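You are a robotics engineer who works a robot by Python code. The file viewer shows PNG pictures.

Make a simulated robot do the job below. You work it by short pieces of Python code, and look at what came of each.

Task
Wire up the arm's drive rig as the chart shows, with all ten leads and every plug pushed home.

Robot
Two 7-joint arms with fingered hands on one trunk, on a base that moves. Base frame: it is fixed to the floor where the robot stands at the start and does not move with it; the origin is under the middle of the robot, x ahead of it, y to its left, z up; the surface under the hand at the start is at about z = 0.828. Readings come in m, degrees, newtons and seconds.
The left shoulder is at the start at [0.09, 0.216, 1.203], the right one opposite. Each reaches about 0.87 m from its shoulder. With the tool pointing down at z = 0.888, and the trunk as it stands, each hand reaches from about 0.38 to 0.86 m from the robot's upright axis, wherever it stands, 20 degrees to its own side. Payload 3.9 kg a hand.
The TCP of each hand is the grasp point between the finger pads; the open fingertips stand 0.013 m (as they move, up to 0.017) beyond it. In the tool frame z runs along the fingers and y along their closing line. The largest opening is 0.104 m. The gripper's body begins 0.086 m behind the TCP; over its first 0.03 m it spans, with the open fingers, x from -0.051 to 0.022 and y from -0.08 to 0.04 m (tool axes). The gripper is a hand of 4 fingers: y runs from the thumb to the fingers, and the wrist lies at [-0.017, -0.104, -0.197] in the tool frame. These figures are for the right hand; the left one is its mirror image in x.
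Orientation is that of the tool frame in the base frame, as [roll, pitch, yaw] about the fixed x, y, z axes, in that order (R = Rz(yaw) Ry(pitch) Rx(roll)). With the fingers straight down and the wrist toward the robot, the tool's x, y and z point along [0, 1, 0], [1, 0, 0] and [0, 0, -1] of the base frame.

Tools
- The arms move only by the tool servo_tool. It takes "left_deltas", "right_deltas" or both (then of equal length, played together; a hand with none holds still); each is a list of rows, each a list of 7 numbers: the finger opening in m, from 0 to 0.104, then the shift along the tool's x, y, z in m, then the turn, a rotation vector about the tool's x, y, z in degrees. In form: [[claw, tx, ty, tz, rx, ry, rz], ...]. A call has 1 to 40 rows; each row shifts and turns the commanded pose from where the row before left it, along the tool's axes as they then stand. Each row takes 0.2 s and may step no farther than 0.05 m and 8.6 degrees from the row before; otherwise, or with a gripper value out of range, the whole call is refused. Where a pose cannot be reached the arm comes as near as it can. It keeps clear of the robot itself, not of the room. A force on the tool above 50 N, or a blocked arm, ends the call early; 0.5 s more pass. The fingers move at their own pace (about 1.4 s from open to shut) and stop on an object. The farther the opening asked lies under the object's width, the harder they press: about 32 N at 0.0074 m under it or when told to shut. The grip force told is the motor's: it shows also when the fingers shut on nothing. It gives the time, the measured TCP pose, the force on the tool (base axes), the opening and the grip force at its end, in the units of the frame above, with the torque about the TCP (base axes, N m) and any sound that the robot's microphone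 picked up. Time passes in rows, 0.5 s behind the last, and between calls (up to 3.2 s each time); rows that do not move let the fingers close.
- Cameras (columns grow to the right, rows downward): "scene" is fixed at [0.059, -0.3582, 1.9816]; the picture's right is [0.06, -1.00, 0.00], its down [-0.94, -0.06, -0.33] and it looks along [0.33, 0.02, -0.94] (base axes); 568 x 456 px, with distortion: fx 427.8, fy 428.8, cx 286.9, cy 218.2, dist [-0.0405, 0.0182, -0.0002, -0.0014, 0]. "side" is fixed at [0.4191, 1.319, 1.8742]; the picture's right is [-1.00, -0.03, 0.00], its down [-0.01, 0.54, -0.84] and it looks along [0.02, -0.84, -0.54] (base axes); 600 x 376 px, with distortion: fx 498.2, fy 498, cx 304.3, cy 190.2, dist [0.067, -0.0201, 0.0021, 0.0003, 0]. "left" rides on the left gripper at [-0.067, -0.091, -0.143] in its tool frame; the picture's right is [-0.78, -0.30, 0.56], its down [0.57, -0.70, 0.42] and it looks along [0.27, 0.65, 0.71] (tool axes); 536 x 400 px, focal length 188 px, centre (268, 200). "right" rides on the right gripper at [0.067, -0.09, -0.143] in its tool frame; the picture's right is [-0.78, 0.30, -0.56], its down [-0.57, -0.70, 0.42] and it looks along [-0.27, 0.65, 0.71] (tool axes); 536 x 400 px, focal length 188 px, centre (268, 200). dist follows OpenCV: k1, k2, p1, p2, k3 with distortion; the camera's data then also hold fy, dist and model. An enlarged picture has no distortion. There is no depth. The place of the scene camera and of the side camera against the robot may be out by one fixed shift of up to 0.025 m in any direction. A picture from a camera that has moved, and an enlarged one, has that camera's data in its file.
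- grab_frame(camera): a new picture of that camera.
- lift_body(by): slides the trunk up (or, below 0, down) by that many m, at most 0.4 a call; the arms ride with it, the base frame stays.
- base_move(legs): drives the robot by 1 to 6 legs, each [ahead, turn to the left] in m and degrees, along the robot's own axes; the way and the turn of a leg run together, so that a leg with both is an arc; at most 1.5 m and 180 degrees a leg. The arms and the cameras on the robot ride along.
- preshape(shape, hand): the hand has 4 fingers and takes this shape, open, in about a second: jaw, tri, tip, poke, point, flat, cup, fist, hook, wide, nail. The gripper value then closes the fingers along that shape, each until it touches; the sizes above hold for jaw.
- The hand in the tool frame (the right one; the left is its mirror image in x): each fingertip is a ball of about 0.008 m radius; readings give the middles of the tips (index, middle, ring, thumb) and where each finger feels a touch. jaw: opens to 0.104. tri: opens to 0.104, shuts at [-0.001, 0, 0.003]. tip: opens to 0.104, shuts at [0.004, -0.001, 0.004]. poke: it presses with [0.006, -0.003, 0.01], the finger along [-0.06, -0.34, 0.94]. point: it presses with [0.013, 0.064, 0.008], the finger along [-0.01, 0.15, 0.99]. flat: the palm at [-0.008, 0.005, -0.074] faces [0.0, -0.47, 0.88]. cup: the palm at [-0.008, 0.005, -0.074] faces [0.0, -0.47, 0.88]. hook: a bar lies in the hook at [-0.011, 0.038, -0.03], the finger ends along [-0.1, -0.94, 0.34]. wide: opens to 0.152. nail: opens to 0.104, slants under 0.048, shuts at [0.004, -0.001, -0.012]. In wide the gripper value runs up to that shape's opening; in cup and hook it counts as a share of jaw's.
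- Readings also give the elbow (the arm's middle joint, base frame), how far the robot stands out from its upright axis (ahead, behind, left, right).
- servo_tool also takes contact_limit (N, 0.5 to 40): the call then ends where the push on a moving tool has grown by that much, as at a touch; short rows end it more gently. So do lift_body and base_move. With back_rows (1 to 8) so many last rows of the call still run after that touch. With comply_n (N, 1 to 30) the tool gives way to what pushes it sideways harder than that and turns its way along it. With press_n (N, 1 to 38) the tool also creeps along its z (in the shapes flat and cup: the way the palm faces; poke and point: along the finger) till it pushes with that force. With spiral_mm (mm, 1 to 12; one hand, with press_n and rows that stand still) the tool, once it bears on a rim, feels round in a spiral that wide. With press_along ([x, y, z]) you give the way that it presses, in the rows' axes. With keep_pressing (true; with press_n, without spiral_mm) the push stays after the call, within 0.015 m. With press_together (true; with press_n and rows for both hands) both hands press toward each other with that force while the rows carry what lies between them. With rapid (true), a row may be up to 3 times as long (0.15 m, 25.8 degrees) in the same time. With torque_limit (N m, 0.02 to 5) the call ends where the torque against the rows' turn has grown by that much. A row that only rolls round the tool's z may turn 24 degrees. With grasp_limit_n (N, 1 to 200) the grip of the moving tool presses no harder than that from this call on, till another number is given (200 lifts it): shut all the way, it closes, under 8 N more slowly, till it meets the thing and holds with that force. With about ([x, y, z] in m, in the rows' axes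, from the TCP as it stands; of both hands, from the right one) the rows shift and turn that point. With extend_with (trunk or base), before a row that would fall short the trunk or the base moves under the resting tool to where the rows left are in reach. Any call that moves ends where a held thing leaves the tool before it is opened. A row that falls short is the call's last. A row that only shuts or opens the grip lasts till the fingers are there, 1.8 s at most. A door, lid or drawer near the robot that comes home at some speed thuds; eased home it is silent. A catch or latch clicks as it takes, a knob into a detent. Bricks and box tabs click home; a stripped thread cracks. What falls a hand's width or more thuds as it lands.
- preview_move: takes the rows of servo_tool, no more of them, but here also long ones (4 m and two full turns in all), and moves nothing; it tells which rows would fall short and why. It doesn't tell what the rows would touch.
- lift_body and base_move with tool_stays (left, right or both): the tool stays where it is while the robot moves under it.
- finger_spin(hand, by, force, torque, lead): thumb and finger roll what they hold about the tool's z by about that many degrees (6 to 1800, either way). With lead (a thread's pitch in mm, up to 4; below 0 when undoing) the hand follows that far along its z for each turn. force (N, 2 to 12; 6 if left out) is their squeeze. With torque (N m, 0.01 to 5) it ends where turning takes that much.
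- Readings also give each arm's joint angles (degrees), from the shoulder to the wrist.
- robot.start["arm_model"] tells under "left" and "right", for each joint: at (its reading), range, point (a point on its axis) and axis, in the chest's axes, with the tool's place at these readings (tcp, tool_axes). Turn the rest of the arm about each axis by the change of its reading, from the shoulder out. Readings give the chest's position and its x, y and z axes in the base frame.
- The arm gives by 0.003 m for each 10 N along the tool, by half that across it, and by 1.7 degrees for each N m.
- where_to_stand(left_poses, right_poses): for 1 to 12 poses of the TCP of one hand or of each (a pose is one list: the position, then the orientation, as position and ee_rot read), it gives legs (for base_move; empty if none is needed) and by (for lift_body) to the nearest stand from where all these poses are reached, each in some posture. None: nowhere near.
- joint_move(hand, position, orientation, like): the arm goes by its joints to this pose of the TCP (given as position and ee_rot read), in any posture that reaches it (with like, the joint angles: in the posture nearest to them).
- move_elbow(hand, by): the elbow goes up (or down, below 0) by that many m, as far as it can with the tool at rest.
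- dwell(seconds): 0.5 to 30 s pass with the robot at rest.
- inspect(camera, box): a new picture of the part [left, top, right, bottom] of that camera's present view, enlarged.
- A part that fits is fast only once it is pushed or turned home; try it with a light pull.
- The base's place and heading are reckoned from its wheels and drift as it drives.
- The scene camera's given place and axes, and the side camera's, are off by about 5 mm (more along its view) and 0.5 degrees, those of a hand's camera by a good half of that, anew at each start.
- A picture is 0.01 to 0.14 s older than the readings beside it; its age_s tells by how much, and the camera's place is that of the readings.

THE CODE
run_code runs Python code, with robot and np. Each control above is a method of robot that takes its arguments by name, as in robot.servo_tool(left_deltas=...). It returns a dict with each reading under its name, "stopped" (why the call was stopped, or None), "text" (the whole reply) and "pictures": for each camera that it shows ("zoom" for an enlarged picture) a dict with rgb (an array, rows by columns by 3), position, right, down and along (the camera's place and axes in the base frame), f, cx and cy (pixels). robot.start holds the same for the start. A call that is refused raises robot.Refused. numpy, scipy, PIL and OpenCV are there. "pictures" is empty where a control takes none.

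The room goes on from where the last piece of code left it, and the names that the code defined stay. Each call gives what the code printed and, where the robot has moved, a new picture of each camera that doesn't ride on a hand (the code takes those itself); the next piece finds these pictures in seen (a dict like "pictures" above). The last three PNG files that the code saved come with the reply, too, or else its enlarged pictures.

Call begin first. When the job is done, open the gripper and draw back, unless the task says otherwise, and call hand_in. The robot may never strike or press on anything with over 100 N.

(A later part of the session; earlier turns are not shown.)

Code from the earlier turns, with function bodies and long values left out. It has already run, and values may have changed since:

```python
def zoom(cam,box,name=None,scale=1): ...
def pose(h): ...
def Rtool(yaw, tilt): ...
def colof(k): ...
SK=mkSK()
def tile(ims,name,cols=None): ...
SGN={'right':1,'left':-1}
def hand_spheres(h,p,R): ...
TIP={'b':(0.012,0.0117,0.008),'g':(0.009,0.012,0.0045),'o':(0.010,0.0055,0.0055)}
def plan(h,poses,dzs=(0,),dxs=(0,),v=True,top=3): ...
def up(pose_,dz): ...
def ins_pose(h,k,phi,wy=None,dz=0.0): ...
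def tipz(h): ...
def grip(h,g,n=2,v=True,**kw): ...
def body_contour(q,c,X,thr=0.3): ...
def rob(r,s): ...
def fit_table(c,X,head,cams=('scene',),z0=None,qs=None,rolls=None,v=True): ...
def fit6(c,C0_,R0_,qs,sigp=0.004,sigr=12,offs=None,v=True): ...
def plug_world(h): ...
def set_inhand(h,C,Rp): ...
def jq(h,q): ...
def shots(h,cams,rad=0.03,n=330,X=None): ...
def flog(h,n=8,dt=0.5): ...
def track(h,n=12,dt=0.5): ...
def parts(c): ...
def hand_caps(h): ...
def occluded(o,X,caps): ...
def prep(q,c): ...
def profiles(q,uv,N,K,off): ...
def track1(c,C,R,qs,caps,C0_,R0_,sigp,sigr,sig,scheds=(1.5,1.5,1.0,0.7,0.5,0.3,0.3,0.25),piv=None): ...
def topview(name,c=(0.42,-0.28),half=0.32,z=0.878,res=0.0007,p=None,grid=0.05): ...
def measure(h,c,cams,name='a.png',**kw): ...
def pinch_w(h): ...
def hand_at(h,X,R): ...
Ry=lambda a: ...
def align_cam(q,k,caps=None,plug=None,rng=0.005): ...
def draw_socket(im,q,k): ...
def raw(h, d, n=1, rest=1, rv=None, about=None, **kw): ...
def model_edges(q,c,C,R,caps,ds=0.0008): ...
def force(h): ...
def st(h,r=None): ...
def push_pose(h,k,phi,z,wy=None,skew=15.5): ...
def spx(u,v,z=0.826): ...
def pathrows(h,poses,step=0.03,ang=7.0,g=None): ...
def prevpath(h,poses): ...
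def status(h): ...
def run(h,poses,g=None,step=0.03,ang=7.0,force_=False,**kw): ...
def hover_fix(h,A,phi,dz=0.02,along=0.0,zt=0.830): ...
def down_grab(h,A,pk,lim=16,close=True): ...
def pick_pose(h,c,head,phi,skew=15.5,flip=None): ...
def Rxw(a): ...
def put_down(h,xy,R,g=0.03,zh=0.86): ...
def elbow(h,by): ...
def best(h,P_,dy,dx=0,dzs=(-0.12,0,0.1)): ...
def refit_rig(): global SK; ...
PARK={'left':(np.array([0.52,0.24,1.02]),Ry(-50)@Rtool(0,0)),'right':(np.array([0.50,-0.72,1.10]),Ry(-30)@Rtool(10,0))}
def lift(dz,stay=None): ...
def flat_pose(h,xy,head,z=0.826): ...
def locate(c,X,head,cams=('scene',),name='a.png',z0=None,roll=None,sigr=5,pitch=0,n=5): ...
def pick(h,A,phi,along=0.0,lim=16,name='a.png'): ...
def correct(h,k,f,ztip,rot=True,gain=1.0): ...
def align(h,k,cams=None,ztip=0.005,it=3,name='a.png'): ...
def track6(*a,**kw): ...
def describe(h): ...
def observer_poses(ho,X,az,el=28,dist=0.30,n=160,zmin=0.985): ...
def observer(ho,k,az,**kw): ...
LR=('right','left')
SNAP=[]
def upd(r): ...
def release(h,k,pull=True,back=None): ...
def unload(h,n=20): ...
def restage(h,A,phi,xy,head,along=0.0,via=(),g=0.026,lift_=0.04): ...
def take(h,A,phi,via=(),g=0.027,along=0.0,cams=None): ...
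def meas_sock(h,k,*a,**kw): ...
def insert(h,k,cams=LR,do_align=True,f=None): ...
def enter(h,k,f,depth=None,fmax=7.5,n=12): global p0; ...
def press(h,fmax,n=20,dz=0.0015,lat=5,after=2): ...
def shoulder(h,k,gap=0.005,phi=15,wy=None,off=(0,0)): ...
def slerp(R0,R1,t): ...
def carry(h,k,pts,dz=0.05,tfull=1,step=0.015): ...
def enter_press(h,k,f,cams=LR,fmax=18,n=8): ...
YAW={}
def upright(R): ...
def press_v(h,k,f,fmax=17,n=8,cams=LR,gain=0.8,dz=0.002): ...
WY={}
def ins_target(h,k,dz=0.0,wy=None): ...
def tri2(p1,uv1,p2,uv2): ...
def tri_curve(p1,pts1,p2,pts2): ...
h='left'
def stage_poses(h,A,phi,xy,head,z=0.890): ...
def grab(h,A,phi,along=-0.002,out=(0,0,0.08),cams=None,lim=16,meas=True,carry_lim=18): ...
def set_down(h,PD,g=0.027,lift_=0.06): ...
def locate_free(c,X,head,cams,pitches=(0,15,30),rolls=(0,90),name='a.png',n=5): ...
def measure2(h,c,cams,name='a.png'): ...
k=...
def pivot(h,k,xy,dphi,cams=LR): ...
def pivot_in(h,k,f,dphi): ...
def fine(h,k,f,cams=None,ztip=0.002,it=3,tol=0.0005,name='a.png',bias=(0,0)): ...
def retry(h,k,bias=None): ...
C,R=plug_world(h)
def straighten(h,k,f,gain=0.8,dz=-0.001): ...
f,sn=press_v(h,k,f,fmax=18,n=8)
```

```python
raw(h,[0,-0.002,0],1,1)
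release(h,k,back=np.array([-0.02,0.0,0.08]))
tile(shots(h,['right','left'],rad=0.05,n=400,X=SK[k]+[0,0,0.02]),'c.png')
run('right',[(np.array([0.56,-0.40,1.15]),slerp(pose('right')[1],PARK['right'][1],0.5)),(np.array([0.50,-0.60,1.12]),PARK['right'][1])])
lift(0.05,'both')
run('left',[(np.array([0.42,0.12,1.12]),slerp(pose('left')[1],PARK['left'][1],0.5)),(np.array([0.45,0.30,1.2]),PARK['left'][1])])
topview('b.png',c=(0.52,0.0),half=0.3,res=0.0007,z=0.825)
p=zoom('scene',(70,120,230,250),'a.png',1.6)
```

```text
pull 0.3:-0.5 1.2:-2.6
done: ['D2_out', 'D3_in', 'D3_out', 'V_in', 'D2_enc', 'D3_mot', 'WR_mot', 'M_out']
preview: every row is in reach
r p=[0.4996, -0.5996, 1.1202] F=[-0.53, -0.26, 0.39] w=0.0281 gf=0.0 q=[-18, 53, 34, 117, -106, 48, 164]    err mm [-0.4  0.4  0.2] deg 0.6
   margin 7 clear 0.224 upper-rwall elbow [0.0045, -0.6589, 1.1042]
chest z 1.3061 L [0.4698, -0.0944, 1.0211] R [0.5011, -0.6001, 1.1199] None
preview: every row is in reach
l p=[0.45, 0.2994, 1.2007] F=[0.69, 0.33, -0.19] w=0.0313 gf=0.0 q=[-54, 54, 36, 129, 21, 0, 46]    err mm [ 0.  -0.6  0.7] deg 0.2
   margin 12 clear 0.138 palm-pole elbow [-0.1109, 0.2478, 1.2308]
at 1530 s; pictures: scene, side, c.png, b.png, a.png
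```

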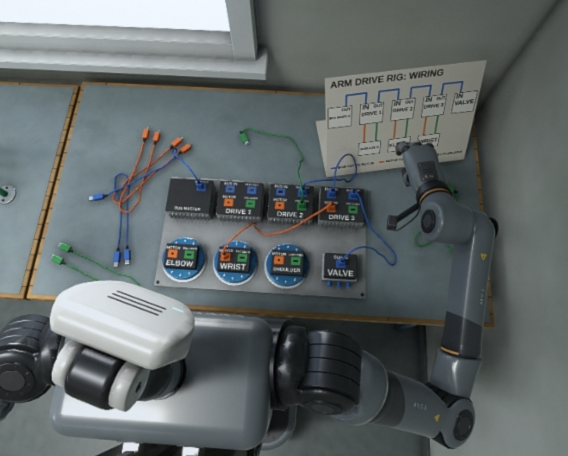

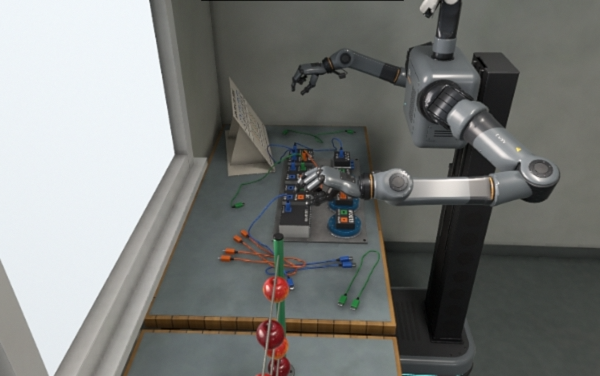

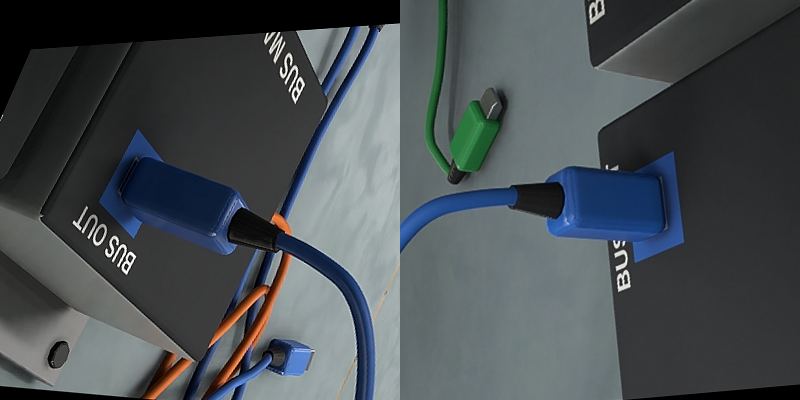

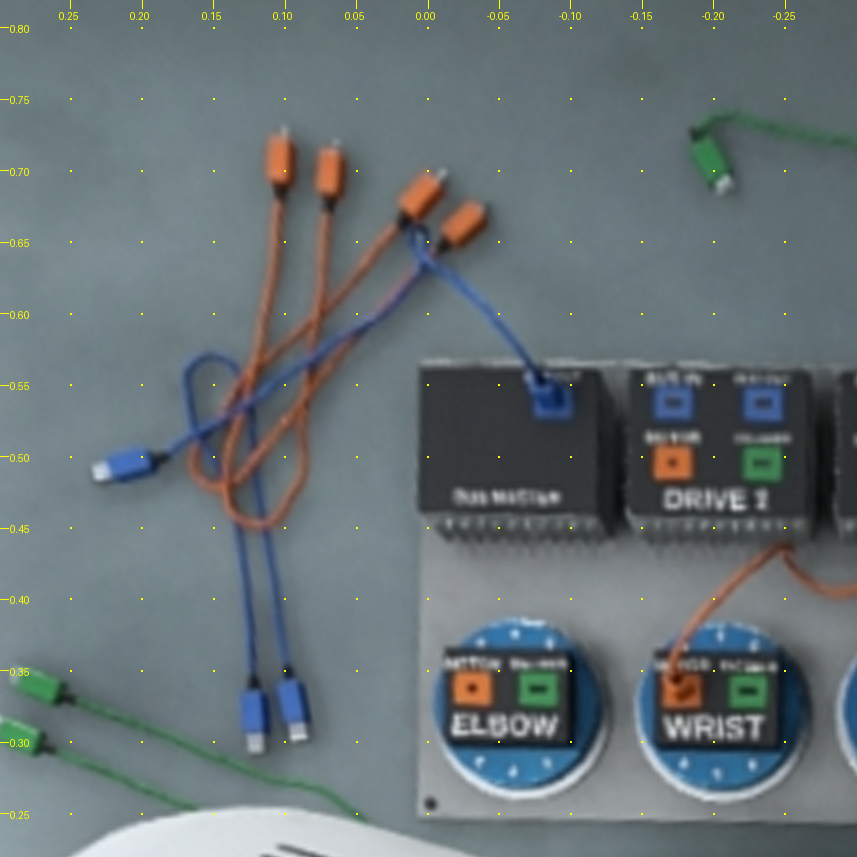

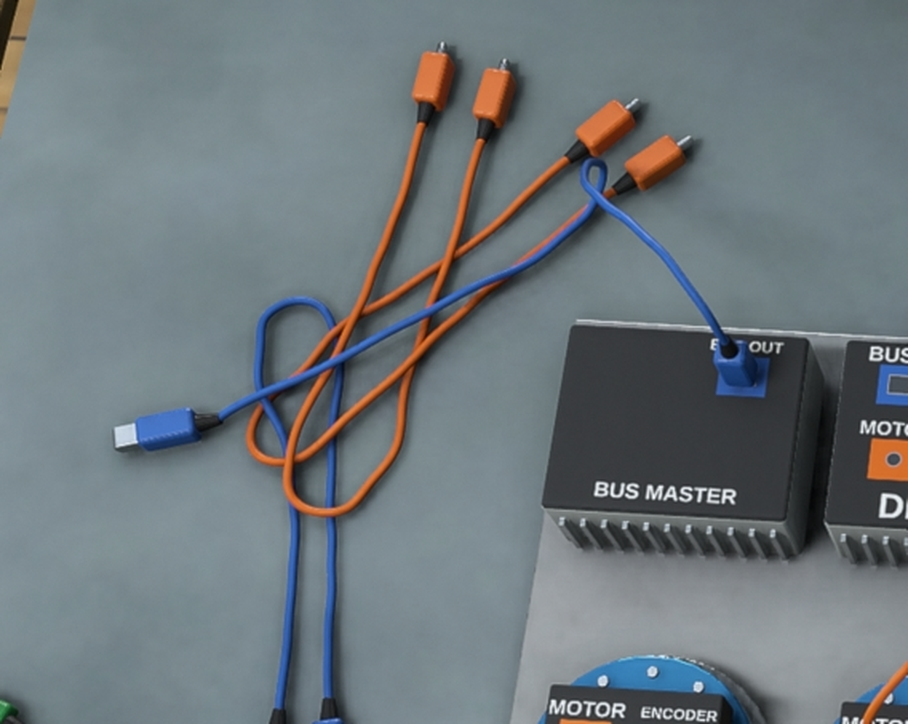

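```python
A=locate('b',(0.495,0.21),103,cams=('scene','side'))
pk=pick_pose('right',[*A['c'][:2],0.830],A['head'],50); print('R direct')
plan('right',[up(pk,0.08),pk,up(pk,0.15),ins_pose('right','D1_in',50,dz=0.15),ins_pose('right','D1_in',50)],dzs=(-0.05,-0.1,-0.15),top=4)
pk,PD=stage_poses('left',A,85,(0.472,-0.08),-100); print('L',pk[1][:,1])
plan('left',[up(pk,0.08),pk,up(pk,0.1),(np.array([0.48,0.1,0.96]),slerp(pk[1],PD[1],0.5)),up(PD,0.05),PD],dzs=(0,-0.05,0.05),top=4)
```

```text
roll 0 score 145;  roll 90 score 148; -> b [0.4929 0.2055 0.8257] head 107.0 pitch 3.0 bank -3.2 roll 90 ['scene', 'side'] off [ 0.  -0.1  0.3  0.3]
R direct
  dz -0.15 dx 0 margin 7 q0 [ 107   -9 -108   65   62  -28  138] q1 [  72   58 -103  123  -24  -41   58] clear 0.022 cam-motors body 0.115
  dz -0.15 dx 0 margin 7 q0 [ 78 -11 -78  61  40 -49 113] q1 [ 63  58 -95 123 -21 -41  49] clear 0.022 cam-motors body 0.098
  dz -0.05 dx 0 margin -1 q0 [ 74 -18 -91  46  38 -35 118] q1 [ 54  50 -97 108 -39 -37  60] clear 0.121 palm-table body 0.095
  dz -0.1 dx 0 margin -1 q0 [ 74 -14 -82  55  36 -44 114] q1 [ 60  54 -98 116 -31 -39  56] clear 0.081 palm-table body 0.093
L [-0.8431 -0.5377 -0.0041]
  dz -0.05 dx 0 margin 7 q0 [  63   68  -78   72  118  -99 -131] q1 [ 34  64 -72 129  12 -70  94] clear 0.074 palm-drives body 0.156
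  dz 0 dx 0 margin -1 q0 [  71   59 -118   46  -40   90   20] q1 [ -17  -12    0  122 -161   68  169] clear 0.074 palm-table body 0.212
  dz 0 dx 0 margin -1 q0 [ 59  59 -87  43 -62  97  24] q1 [ -17  -12    0  122 -161   68  169] clear 0.074 palm-table body 0.207
  dz 0 dx 0 margin -1 q0 [ 80   6 123  66  74 100 -24] q1 [118 -20 144 141 161  61  91] clear 0.074 palm-table body 0.161
at 1530 s; pictures: a.png
```

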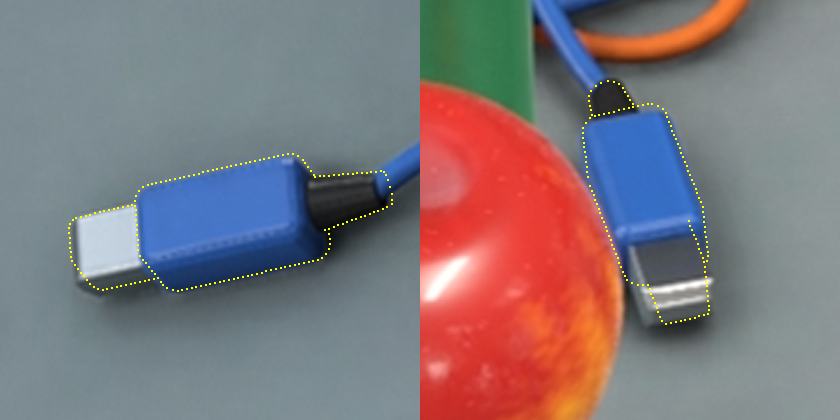

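```python
h='left'
A=locate('b',(0.493,0.2055),105,cams=('scene',),roll=0,name=None)
def turn(h,A,phi,xy,head,z=0.830,via=(),mid=None,lift_=0.05,g=0.026,along=0.0):
    pk,PD=stage_poses(h,A,phi,xy,head,z)
    M=[((pk[0]+PD[0])/2*[1,1,0]+[0,0,max(pk[0][2],PD[0][2])+lift_],slerp(pk[1],PD[1],0.5))] if mid is None else [(np.array(m,float),slerp(pk[1],PD[1],(i+1)/(len(mid)+1))) for i,m in enumerate(mid)]
    if not prevpath(h,list(via)+[up(pk,0.07),pk,up(pk,0.05)]+M+[up(PD,0.03),up(PD,-0.005)]): return False
    if not run(h,list(via)+[up(pk,0.07)],g=g): return False
    if not grab(h,A,phi,along=along,out=(0,0,0.05),meas=False): print('pick failed'); return False
    return run(h,M+[up(PD,0.03)],step=0.015,ang=6) and set_down(h,PD)
ok=turn(h,A,-85,(0.425,0.215),188,via=[(np.array([0.50,0.18,1.05]),Rtool(0,0))]); print(ok)
if ok: A=locate('b',(0.425,0.215),180,cams=('scene','left'))
topview('b.png',c=(0.52,0.05),half=0.26,res=0.0007,z=0.825)
```

```text
roll 0 score 86; -> b [0.4928 0.2054 0.8259] head 104.8 pitch -2.6 bank -3.7 roll 0 ['scene'] off [0. 0.]
preview: every row is in reach
preview: every row is in reach
l p=[0.4907, 0.2102, 0.9028] F=[0.31, 0.23, 0.01] w=0.0264 gf=0.0 q=[-2, 69, -32, 114, 12, -63, 83]    err mm [-0.6  1.4 -2.1] deg 0.4
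   margin 30 clear 0.146 palm-table elbow [0.0878, 0.2922, 1.1907]
hand camera sees plug shifted by [-1.7 -0.1  0. ] score 78
settled err mm [ 0.6 -0.3 -0. ]
l p=[0.4917, 0.2079, 0.8349] F=[-0.8, -0.9, 0.6] w=0.0267 gf=0.0 q=[0, 62, -38, 103, 5, -57, 85] STOP stopped in row 12 (left hand): the force on the tool changed by as much as was asked; the   [' [-, -, -, [-0.0041, -0.0248, 0.0137]]'] err mm [ 1.6 -0.8  6.9] deg 0.4
tips [0.8312 0.8307] xy err [ 1.6 -0.8  0.9]
l p=[0.4905, 0.2086, 0.8338] F=[0.14, 0.42, 2.41] w=0.0265 gf=0.0 q=[0, 62, -38, 103, 4, -57, 85]   [' [-, -, -, [-0.0039, -0.0248, 0.0127]]']
l p=[0.4909, 0.2073, 0.8333] F=[-0.47, -0.49, 2.11] w=0.0119 gf=15.9 q=[0, 62, -38, 103, 4, -57, 85]   [' [[-0.0067, 0.007, 0.0027], -, -, [-0.0008, -0.0073, 0.0025]]']
[[-0.0076, 0.012, 0.0041], [0.0107, -0.0028, -0.0544], [0.03, -0.0068, -0.0625], [0.0026, -0.0131, 0.0016]]
l p=[0.4925, 0.2076, 0.8826] F=[-0.3, -0.3, 0.5] w=0.0106 gf=16.1 q=[-1, 67, -34, 111, 10, -61, 83]   [' [[-0.0055, 0.0073, 0.0041], -, -, [-0.0012, -0.0082, 0.0033]]'] err mm [ 1.5 -1.6  0. ] deg 0.1
preview: every row is in reach
l p=[0.4231, 0.2144, 0.8657] F=[-0.15, 0.2, -0.2] w=0.0106 gf=18.0 q=[11, 50, -35, 100, 29, -115, 144]   [' [[-0.0061, 0.0076, 0.0038], -, -, [-0.0006, -0.0079, 0.0029]]'] err mm [1.6 0.6 1.7] deg 0.3
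   margin -1 clear 0.109 palm-table elbow [0.1465, 0.2361, 1.1174]
l p=[0.4225, 0.214, 0.8333] F=[-0.4, -0.8, 0.2] w=0.0102 gf=18.2 q=[11, 49, -38, 96, 28, -111, 145] STOP stopped in row 9 (left hand): the force on the tool changed by as much as was asked; the c  [' [[-0.0056, 0.007, 0.0039], -, -, [-0.0022, -0.0078, 0.0028]]'] err mm [ 1.   0.2 11.3] deg 0.3
True
  roll 0 score 154;  roll 90 score 137; -> b [0.425  0.2128 0.8251] head -179.5 pitch -2.5 bank -2.7 roll 0 ['scene', 'left'] off [0.1 0.  0.1 0.6]
at 1561 s; pictures: scene, side, a.png, b.png
```

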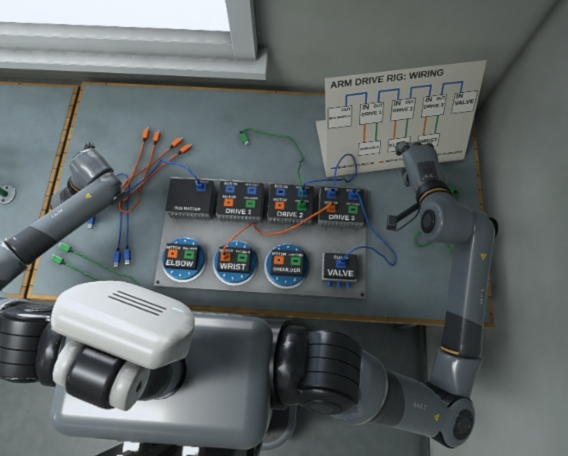

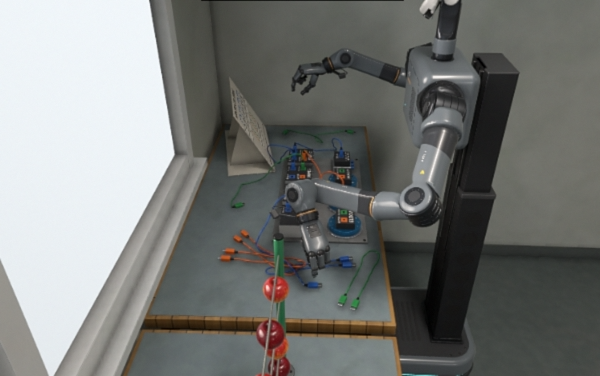

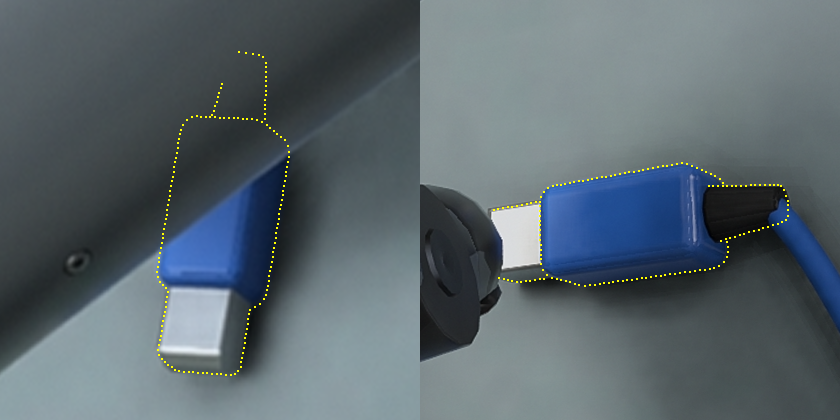

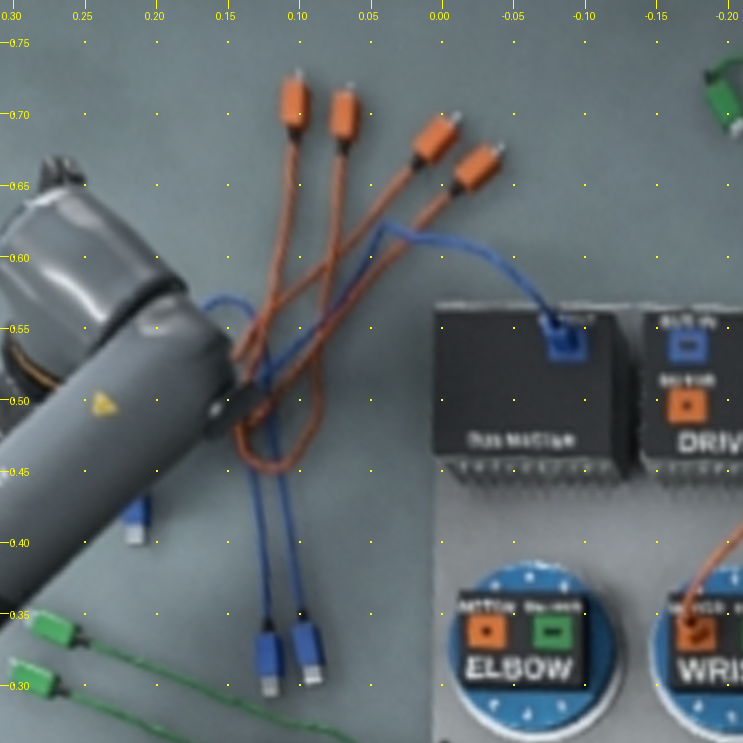

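```python
PLAT=(0.459,-0.07)
p,R=pose(h)
via=[(np.array([0.45,0.20,0.98]),Rtool(50,0)),(np.array([0.47,0.19,0.98]),Rtool(-20,0))]
ok=turn(h,A,85,PLAT,-88,z=0.890,via=via,mid=[(0.45,0.12,0.96),(0.46,0.0,0.95)]); print(ok)
if ok:
    run(h,[(np.array([0.46,-0.04,0.96]),pick_pose(h,[*PLAT,0.89],-100,50)[1])],step=0.015,ang=5)
    A=locate_free('b',[*PLAT,0.886],-100,('scene','side','left'),pitches=(0,10))
topview('b.png',c=(0.52,-0.03),half=0.22,res=0.0006,z=0.86)
```

```text
preview: every row is in reach
preview: every row is in reach
l p=[0.4287, 0.2121, 0.9043] F=[-0.42, 0.13, -0.4] w=0.0277 gf=0.1 q=[15, 86, -38, 94, 126, -58, -80]    err mm [-0.6 -1.4  0.8] deg 0.2
   margin 38 clear 0.102 fore-pole elbow [0.1315, 0.3106, 1.2783]
hand camera sees plug shifted by [-0.3  0.7  0. ] score 66
settled err mm [-0.  -0.2  0.4]
l p=[0.4301, 0.2127, 0.8318] F=[-0.5, 0.6, -0.4] w=0.0232 gf=8.8 q=[15, 75, -41, 84, 120, -58, -84] STOP stopped in row 14 (left hand): the force on the tool changed by as much as was asked; the   [' [[-0.0062, 0.0068, 0.0024], -, -, [-0.0021, -0.0082, 0.0014]]'] err mm [ 1.1 -1.3  4.5] deg 0.4
tips [0.8304 0.8301] xy err [ 1.1 -1.3 -1.5]
l p=[0.4304, 0.2119, 0.833] F=[0.28, 0.27, 2.42] w=0.0256 gf=0.1 q=[15, 75, -41, 84, 120, -58, -84] STOP stopped in row 3 (left hand): the held thing left the tool; the commanded pose is now the   [' [[-0.004, 0.0229, 0.0133], -, -, [0.0038, -0.0262, 0.0118]]']
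l p=[0.4304, 0.212, 0.8329] F=[-0.72, 0.72, 2.08] w=0.01 gf=16.4 q=[15, 75, -41, 84, 120, -58, -84]   [' [[-0.0058, 0.007, 0.0031], -, -, [-0.0016, -0.0086, 0.0042]]']
[[-0.0088, 0.0108, 0.0037], [0.0112, -0.0028, -0.0544], [0.0305, -0.0072, -0.0625], [0.0019, -0.0146, 0.003]]
l p=[0.4305, 0.213, 0.8829] F=[0.1, -0.2, 0.1] w=0.0097 gf=16.4 q=[13, 82, -37, 91, 123, -58, -80]   [' [[-0.0064, 0.007, 0.0038], -, -, [-0.0009, -0.0092, 0.002]]'] err mm [ 0.4 -0.1  0.2] deg 0.2
preview: every row is in reach
l p=[0.4562, -0.0637, 0.9229] F=[-0.03, -0.03, 0.2] w=0.0094 gf=18.2 q=[10, 46, -52, 126, 0, -82, 85]   [' [[-0.0055, 0.0065, 0.0041], -, -, [-0.001, -0.0089, 0.0026]]'] err mm [-2.   2.  -0.4] deg 0.1
   margin 17 clear 0.103 palm-drives elbow [0.1391, 0.2146, 1.0976]
l p=[0.4572, -0.0667, 0.8923] F=[0.3, -0.2, -0.2] w=0.0076 gf=17.4 q=[10, 45, -55, 122, -2, -78, 87] STOP stopped in row 9 (left hand): the force on the tool changed by as much as was asked; the c  [' [[-0.0063, 0.0064, 0.0043], -, -, [-0.0013, -0.0104, 0.0024]]'] err mm [-1. -1. 11.] deg 0.3
True
preview: every row is in reach
l p=[0.4603, -0.0394, 0.9593] F=[0.11, -0.33, 0.2] w=0.0255 gf=0.0 q=[-4, 64, -27, 129, 45, -39, 68]    err mm [ 0.3  0.6 -0.7] deg 0.3
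   margin 14 clear 0.112 palm-drives elbow [0.0786, 0.2817, 1.1639]
0/0:206 0/10:207 90/0:182 90/10:184 -> b [ 0.4579 -0.0689  0.8852] head -89.9 pitch 0.5 bank -2.1 roll 0 ['scene', 'side', 'left'] off [-0.  -0.  -0.1  0.1  0.4  0.6]
at 1599 s; pictures: scene, side, a.png, b.png
```

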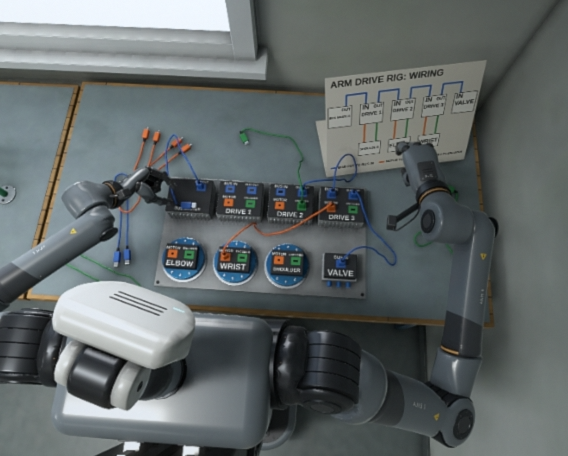

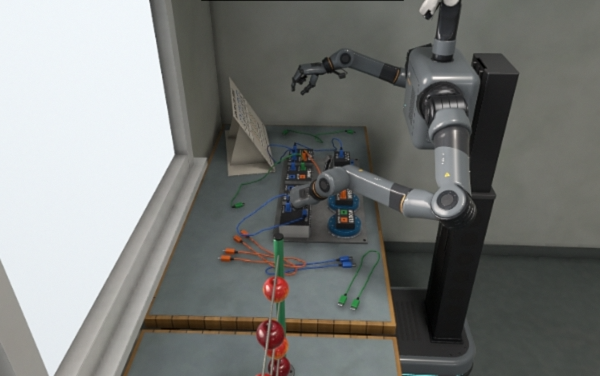

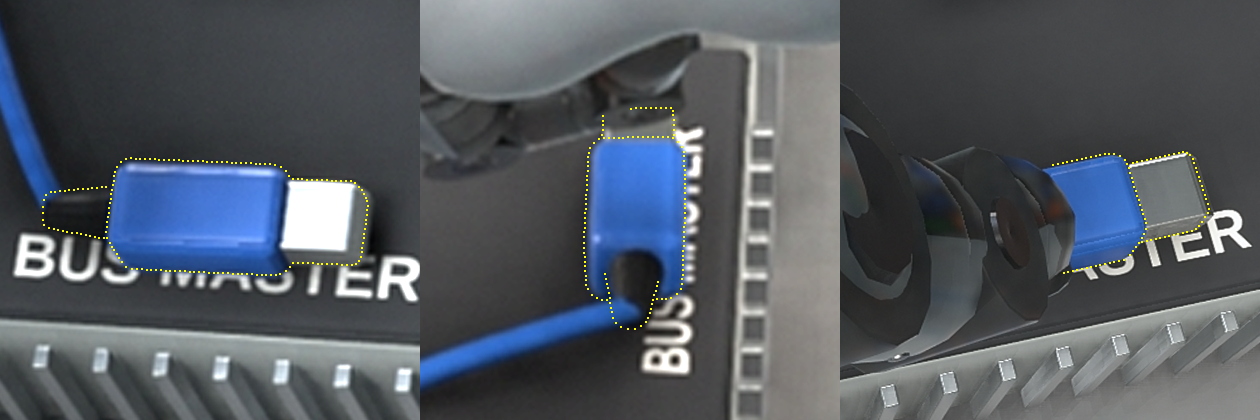

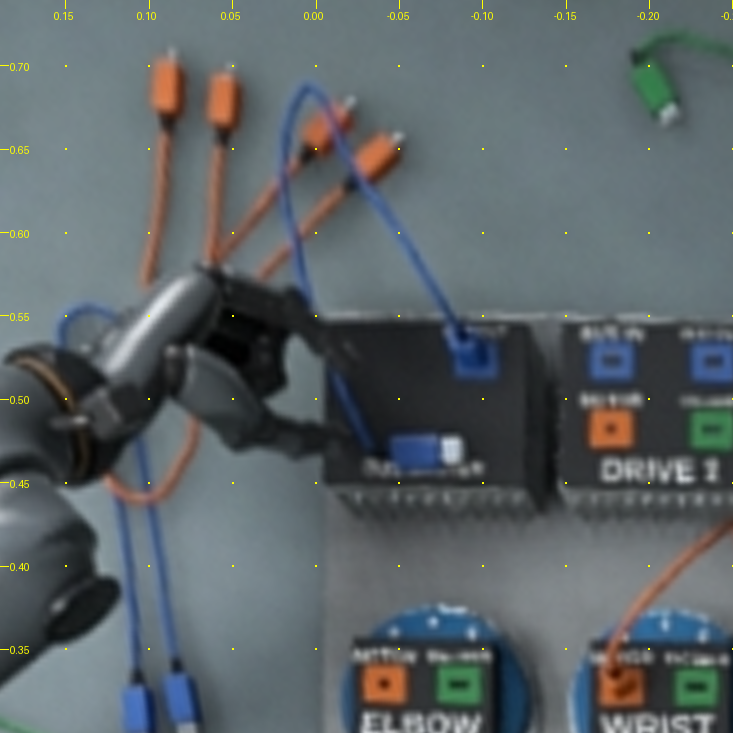

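```python
A['c'][2]=0.885
pk=pick_pose(h,[*A['c'][:2],0.890],A['head'],48)
ok=prevpath(h,[up(pk,0.05),pk]) and run(h,[up(pk,0.045)],g=0.026,step=0.015,ang=4)
ok=ok and grab(h,A,48,along=-0.003,out=(0,0,0.06)); print(ok)
k='D1_in'; print(hand_spheres(h,*ins_target(h,k))[1])
```

```text
preview: every row is in reach
preview: every row is in reach
l p=[0.4589, -0.0653, 0.936] F=[0.19, -0.05, 0.02] w=0.0247 gf=0.1 q=[-9, 50, -30, 128, 25, -43, 79]    err mm [ 1.7 -1.8  0.9] deg 0.4
   margin 16 clear 0.083 palm-drives elbow [0.0535, 0.2382, 1.106]
hand camera sees plug shifted by [ 0.3 -1.2  0. ] score 64
settled err mm [1.1 0.9 0. ]
l p=[0.4567, -0.0616, 0.8902] F=[0.2, 0.2, 1.1] w=0.0255 gf=0.1 q=[-10, 47, -32, 121, 22, -38, 76] STOP stopped in row 14 (left hand): the force on the tool changed by as much as was asked; the   [' [[-0.004, 0.0208, 0.0127], -, -, -]'] err mm [-0.7 -0.3  6.1] deg 0.3
tips [0.8896 0.8912] xy err [-0.7 -0.3  0.1]
l p=[0.4565, -0.0621, 0.8909] F=[0.63, 0.34, 2.38] w=0.0256 gf=0.0 q=[-10, 47, -32, 121, 22, -38, 76]   [' [[-0.0044, 0.0213, 0.0137], -, -, -]']
l p=[0.4553, -0.0626, 0.8905] F=[0.33, -0.18, 2.99] w=0.0085 gf=15.9 q=[-10, 47, -32, 121, 22, -38, 76]   [' [[-0.0059, 0.0069, 0.0036], -, -, [-0.0001, -0.0067, 0.0028]]']
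[[-0.0084, 0.0124, 0.005], [0.0116, -0.0034, -0.0548], [0.03, -0.0072, -0.0614], [0.001, -0.0128, 0.0031]]
l p=[0.455, -0.0613, 0.9504] F=[0.3, 0.9, -0.9] w=0.0096 gf=7.0 q=[-10, 51, -28, 130, 26, -45, 79]   [' [[-0.0057, 0.0067, 0.0038], -, -, [-0.0021, -0.0082, 0.0029]]'] err mm [-0.7 -0.6  0.8] deg 0.2
phi 52.2 slew -0.2 pinch [-2.5  0.1  3.2] | axis [ 0.002 -0.997  0.075] width [ 1.     0.002 -0.002] tip [ 0.4557 -0.0964  0.9493]
True
(array([ 0.3457, -0.107 ,  0.9174]), 0.022, 'cam')
at 1613 s; pictures: scene, side, a.png
```

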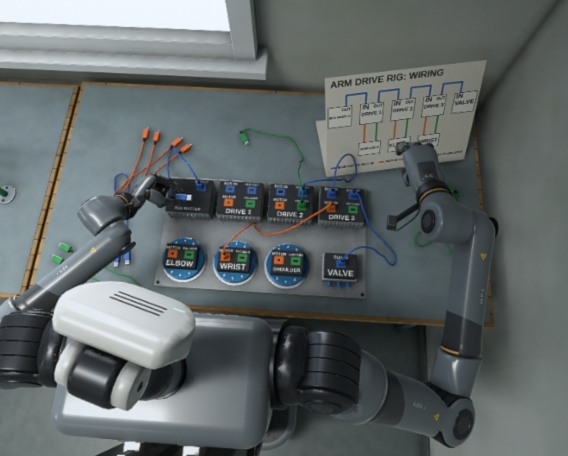

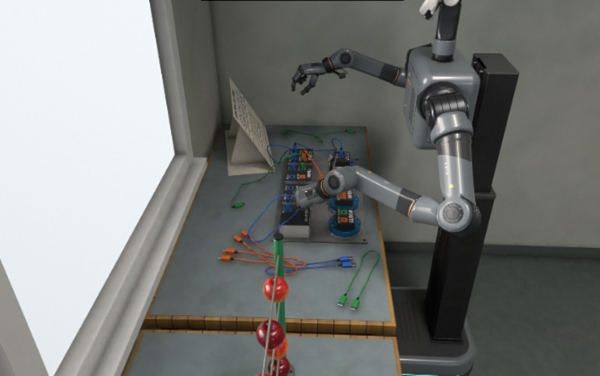

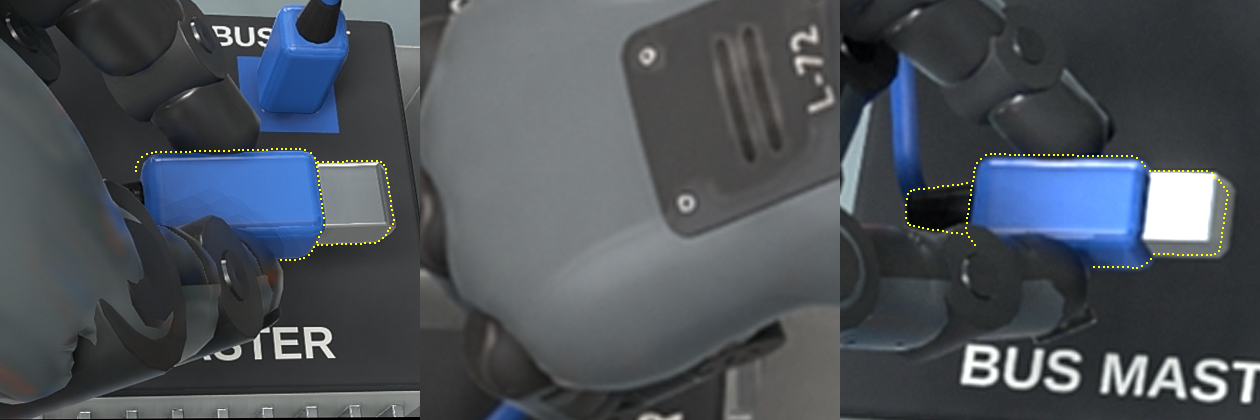

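```python
ok=carry(h,k,[(0.49,-0.07,1.05),(0.58,-0.17,1.18),(0.62,-0.22,1.08),(0.56,-0.19,0.99)],tfull=2)
topview('b.png',c=(0.56,-0.13),half=0.22,res=0.0006,z=0.86)
if ok:
    print(observer('right',k,-78))
    f=measure2(h,'b',LR)
    print(hand_spheres(h,*ins_target(h,k))[1])
```

```text
preview: every row is in reach
preview: every row is in reach
l p=[0.5119, -0.1808, 0.9513] F=[-0.27, -0.11, -0.29] w=0.0097 gf=8.3 q=[11, 44, -57, 113, -25, -23, 9]   [' [[-0.0056, 0.0068, 0.0045], -, -, [-0.0005, -0.0079, 0.0028]]'] err mm [ 0.9 -0.2  0.4] deg 0.5
   margin 31 clear 0.068 cam-motors elbow [0.1471, 0.2051, 1.0853]
preview: every row is in reach
r p=[0.6531, -0.274, 1.0326] F=[0.02, 0.45, -0.46] w=0.0281 gf=0.0 q=[31, 26, -16, 64, -76, 66, 32]    err mm [-1.4 -1.7  1.5] deg 0.1
   margin 49 clear 0.071 palm-chart elbow [0.2463, -0.5227, 1.0967]
True
roll 0 score 150
roll 90 score 138
phi 48.5 slew -2.6 pinch [-2.4 -0.1  4.6] | [[ 0.07 -0.04 -1.  ]
 [ 0.04 -1.    0.04]
 [-1.   -0.04 -0.07]]
(array([ 0.3433, -0.1119,  0.925 ]), 0.022, 'cam')
at 1630 s; pictures: scene, side, b.png, a.png
```

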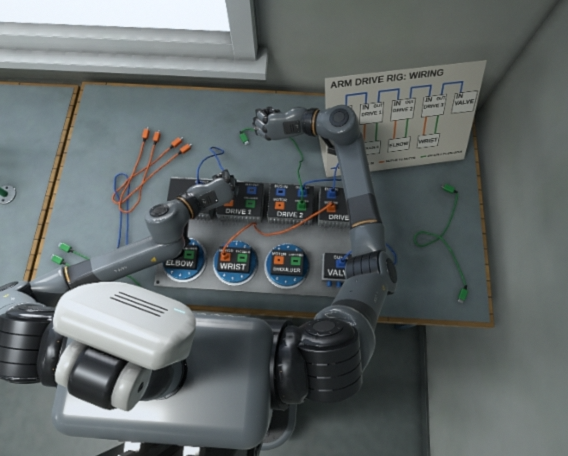

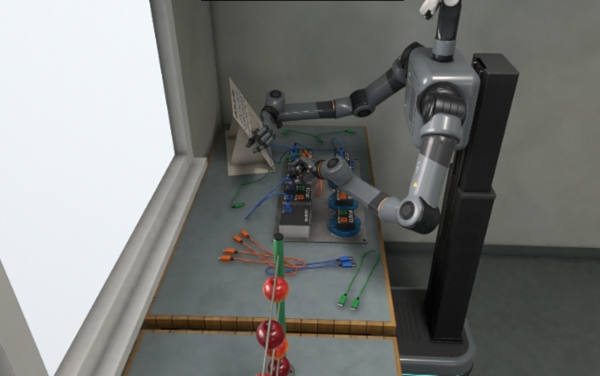

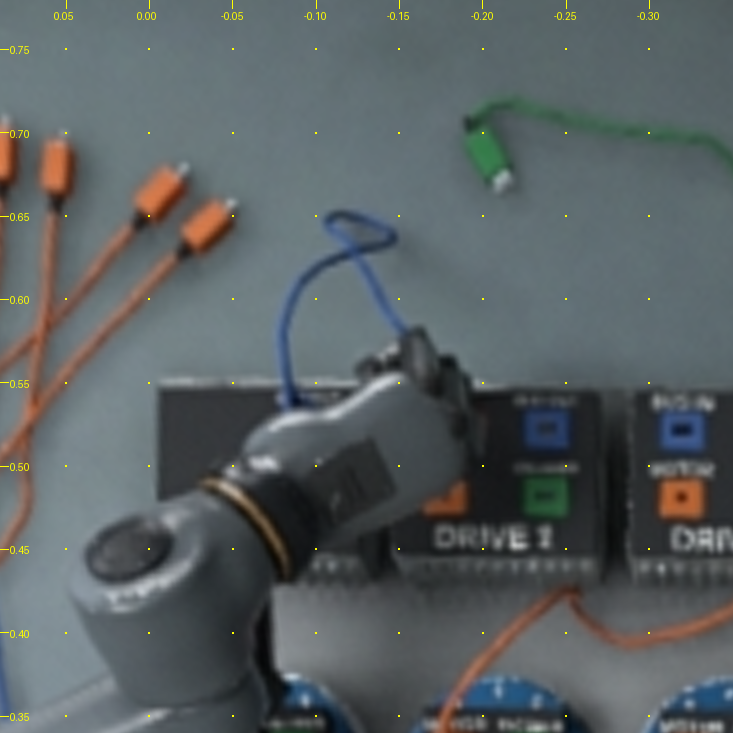

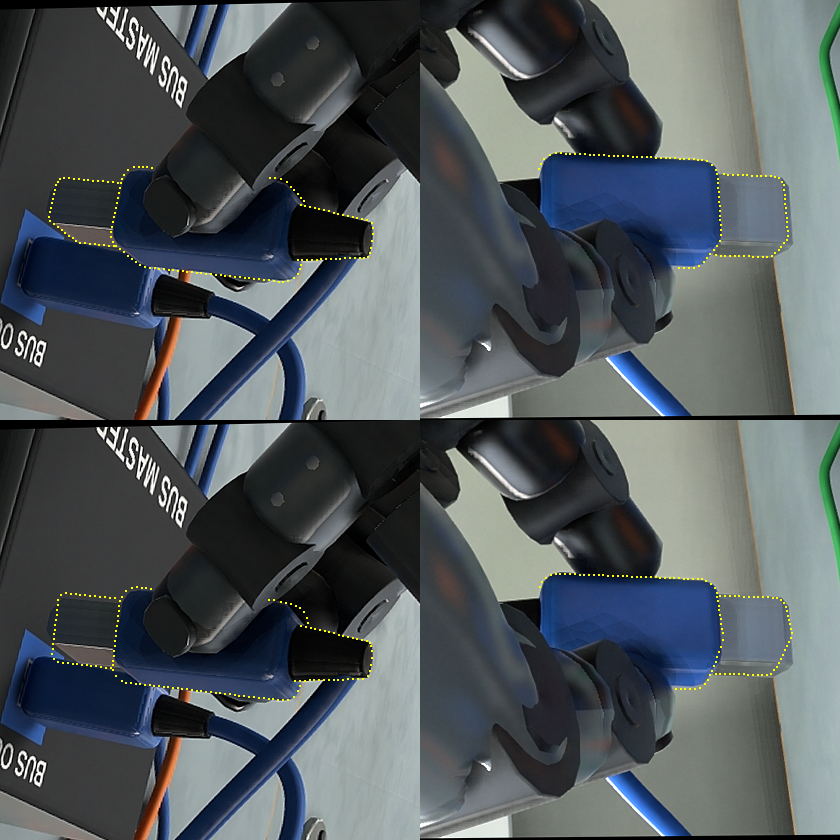

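```python
def plug_in(h,k,tries=3,do_align=True,f=None,press_=True):
    n0=len(SNAP); c=colof(k)
    if do_align:
        f=align(h,k,LR,it=3,name=None); f=fine(h,k,f,LR,it=4,bias=(0,0.0003*SGN[h]) if k not in YAW and k not in WY else (0,0))
    for t in range(tries):
        if np.linalg.norm((f['tip']-SK[k])[:2])>0.0013 or np.linalg.norm(f['R'][:2,0])>0.1 or f['score']<70: print('not aligned'); return f,False
        z=enter(h,k,f,fmax=4.8,depth=TIP[c][0]*0.8)
        C,R=plug_world(h); set_inhand(h,C+[0,0,0.0015],R); f=meas_sock(h,k,LR,'b.png',jr=4,jp=0.0015)
        if len(SNAP)>n0: return f,True
        if f['tip'][2]-SK[k][2]<-0.0018 and np.linalg.norm(f['R'][:2,0])<0.19: break
        print('rim'); 
        if t==tries-1: raw(h,[0,0,0.006],3,2); return f,False
        f=retry(h,k)
    if np.linalg.norm(f['R'][:2,0])>0.075: f=straighten(h,k,f)
    if not press_: return f,False
    return press_v(h,k,f,fmax=18,n=9)
f,sn=plug_in(h,k); print(sn)
```

```text
phi 48.6 slew -1.2 pinch [-3.   0.4  3.1]  | tip [-1. -0. 10.] tilt [ 0.3 -1.1] yaw err 2.0 gap 22.0 sc 148 
phi 48.1 slew -4.4 pinch [-3.   2.4  4.2]  | tip [0.4 1.6 5.8] tilt [0.1 2.9] yaw err -0.3 gap 17.8 sc 157 
phi 48.0 slew -4.2 pinch [-1.   0.6  4. ]  | tip [-0.6  0.7  5. ] tilt [-0. -0.] yaw err -0.9 gap 17.0 sc 159 
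phi 48.3 slew -2.6 pinch [-2.4  0.8  2.2]  | tip [-0.8 -0.7  1.8] tilt [-0.3 -1.6] yaw err 0.3 gap 13.8 sc 162 
phi 48.3 slew -2.5 pinch [-2.8 -0.7  3.1]  | tip [ 0.3 -0.5  1.4] tilt [-0.3 -1.7] yaw err 0.5 gap 13.4 sc 162 
enter -0.1:-0.0(-1,0)t-1 -1.1:-0.4(-0,0)t-1 -2.6:0.5(1,-0)t-1 -3.4:2.9(0,1)t-2 -3.9:3.8(0,1)t-2 -5.6:5.1(0,1)t-2
phi 47.1 slew -4.8 pinch [-0.4 -0.3  3.2]  | tip [ 0.1  0.1 -3. ] tilt [1.1 0.4] yaw err -1.5 gap 9.0 sc 131 
  d [ 0.4  0.1 -2. ] F [-0.6 -0.7  4.3] phi 48.6 slew -3.6 pinch [0.4 0.7 3.4]  | tip [-0.2  0.3 -5.5] tilt [-0.4 -0.9] yaw err -2.4 gap 6.5 sc 113 
  d [-0.2 -0.4 -2. ] F [-0.6 -0.9  6.5] phi 47.9 slew -3.4 pinch [-1.2 -0.5  3.3]  | tip [ 0.1  0.3 -6.2] tilt [ 0.2 -1. ] yaw err -0.8 gap 5.8 sc 115 
  d [ 0.1 -0.4 -2. ] F [-1.  -0.4  8.7] phi 48.4 slew -4.5 pinch [ 0.  -0.2  2.3]  | tip [-0.1  0.3 -6.9] tilt [-0.2  0.1] yaw err -2.1 gap 5.1 sc 110 
  d [-0.1  0.  -2. ] F [-1.2 -0.2 10.4] phi 49.3 slew -5.5 pinch [-1.   0.8  4.2]  | tip [-0.2  0.3 -7.4] tilt [-0.9  1. ] yaw err -3.1 gap 4.6 sc 107 
  d [-0.4  0.4 -2. ] F [-1.5 -0.7 12.2] phi 49.1 slew -5.3 pinch [-0.  -0.2  2.1]  | tip [-0.3  0.3 -7.9] tilt [-0.6  0.8] yaw err -3.7 gap 4.1 sc 107 
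   SOUND 1645.3 ['heard: snap']
  d [-0.3  0.3 -2. ] F [-0.2 -0.8 10. ] phi 48.1 slew -4.3 pinch [0.1 0.3 3. ]  | tip [ -0.2   0.8 -12.5] tilt [ 0.3 -0.2] yaw err -0.2 gap -0.5 sc 75 
True
at 1646 s; pictures: scene, side, a.png, b.png
```

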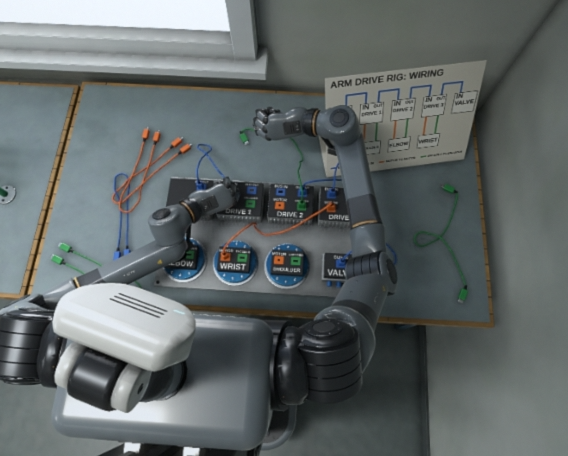

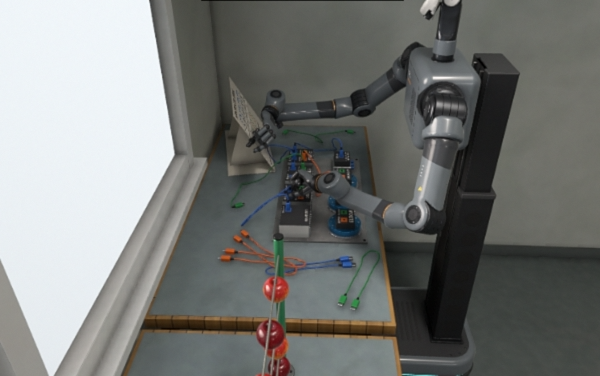

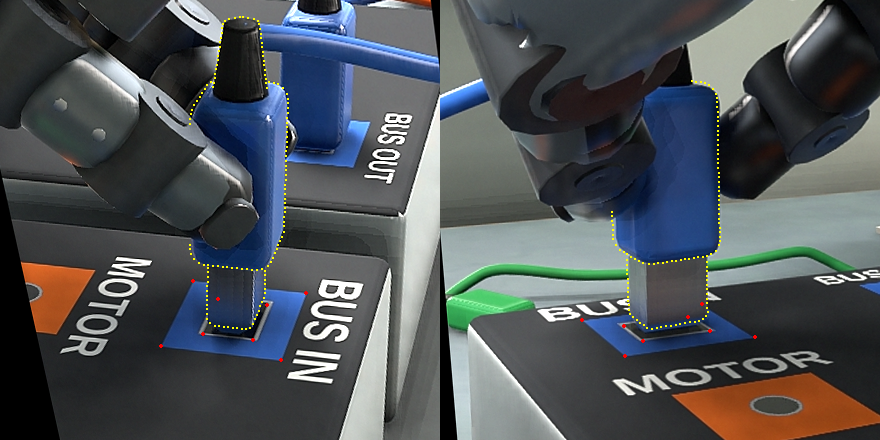

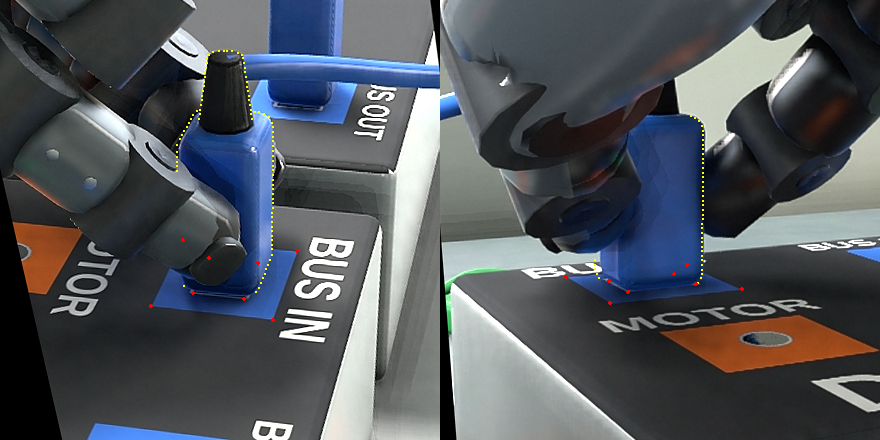

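```python
release(h,k,back=np.array([-0.02,0.0,0.08]))
tile(shots(h,['right','left'],rad=0.05,n=400,X=SK[k]+[0,0,0.02]),'c.png')
run('right',[(np.array([0.56,-0.42,1.13]),slerp(pose('right')[1],PARK['right'][1],0.5)),(np.array([0.50,-0.62,1.12]),PARK['right'][1])])
run('left',[(np.array([0.45,0.05,1.10]),slerp(pose('left')[1],Rtool(-30,0),0.5)),(np.array([0.42,0.27,1.02]),Rtool(-30,0))])
X=np.array([0.51,0.125,0.825])
tile(shots(h,['scene','left','side'],rad=0.08,n=600,X=X),'a.png')
```

```text
pull -0.4:-1.2 -0.1:-2.5
done: ['D2_out', 'D3_in', 'D3_out', 'V_in', 'D2_enc', 'D3_mot', 'WR_mot', 'M_out', 'D1_in']
preview: every row is in reach
r p=[0.5004, -0.6215, 1.1191] F=[-0.26, -0.36, -0.37] w=0.0281 gf=0.1 q=[-22, 52, 30, 112, -102, 40, 155]    err mm [ 0.4 -1.5 -0.9] deg 0.2
   margin 17 clear 0.231 upper-rwall elbow [-0.0132, -0.6547, 1.1429]
preview: every row is in reach
l p=[0.4172, 0.2693, 1.0203] F=[-0.25, 0.27, -0.21] w=0.0287 gf=0.0 q=[-44, 79, 30, 117, 97, -47, -26]    err mm [-2.8 -0.7  0.3] deg 0.6
   margin 22 clear 0.125 fore-pole elbow [-0.0084, 0.3063, 1.288]
at 1669 s; pictures: scene, side, c.png, a.png
```

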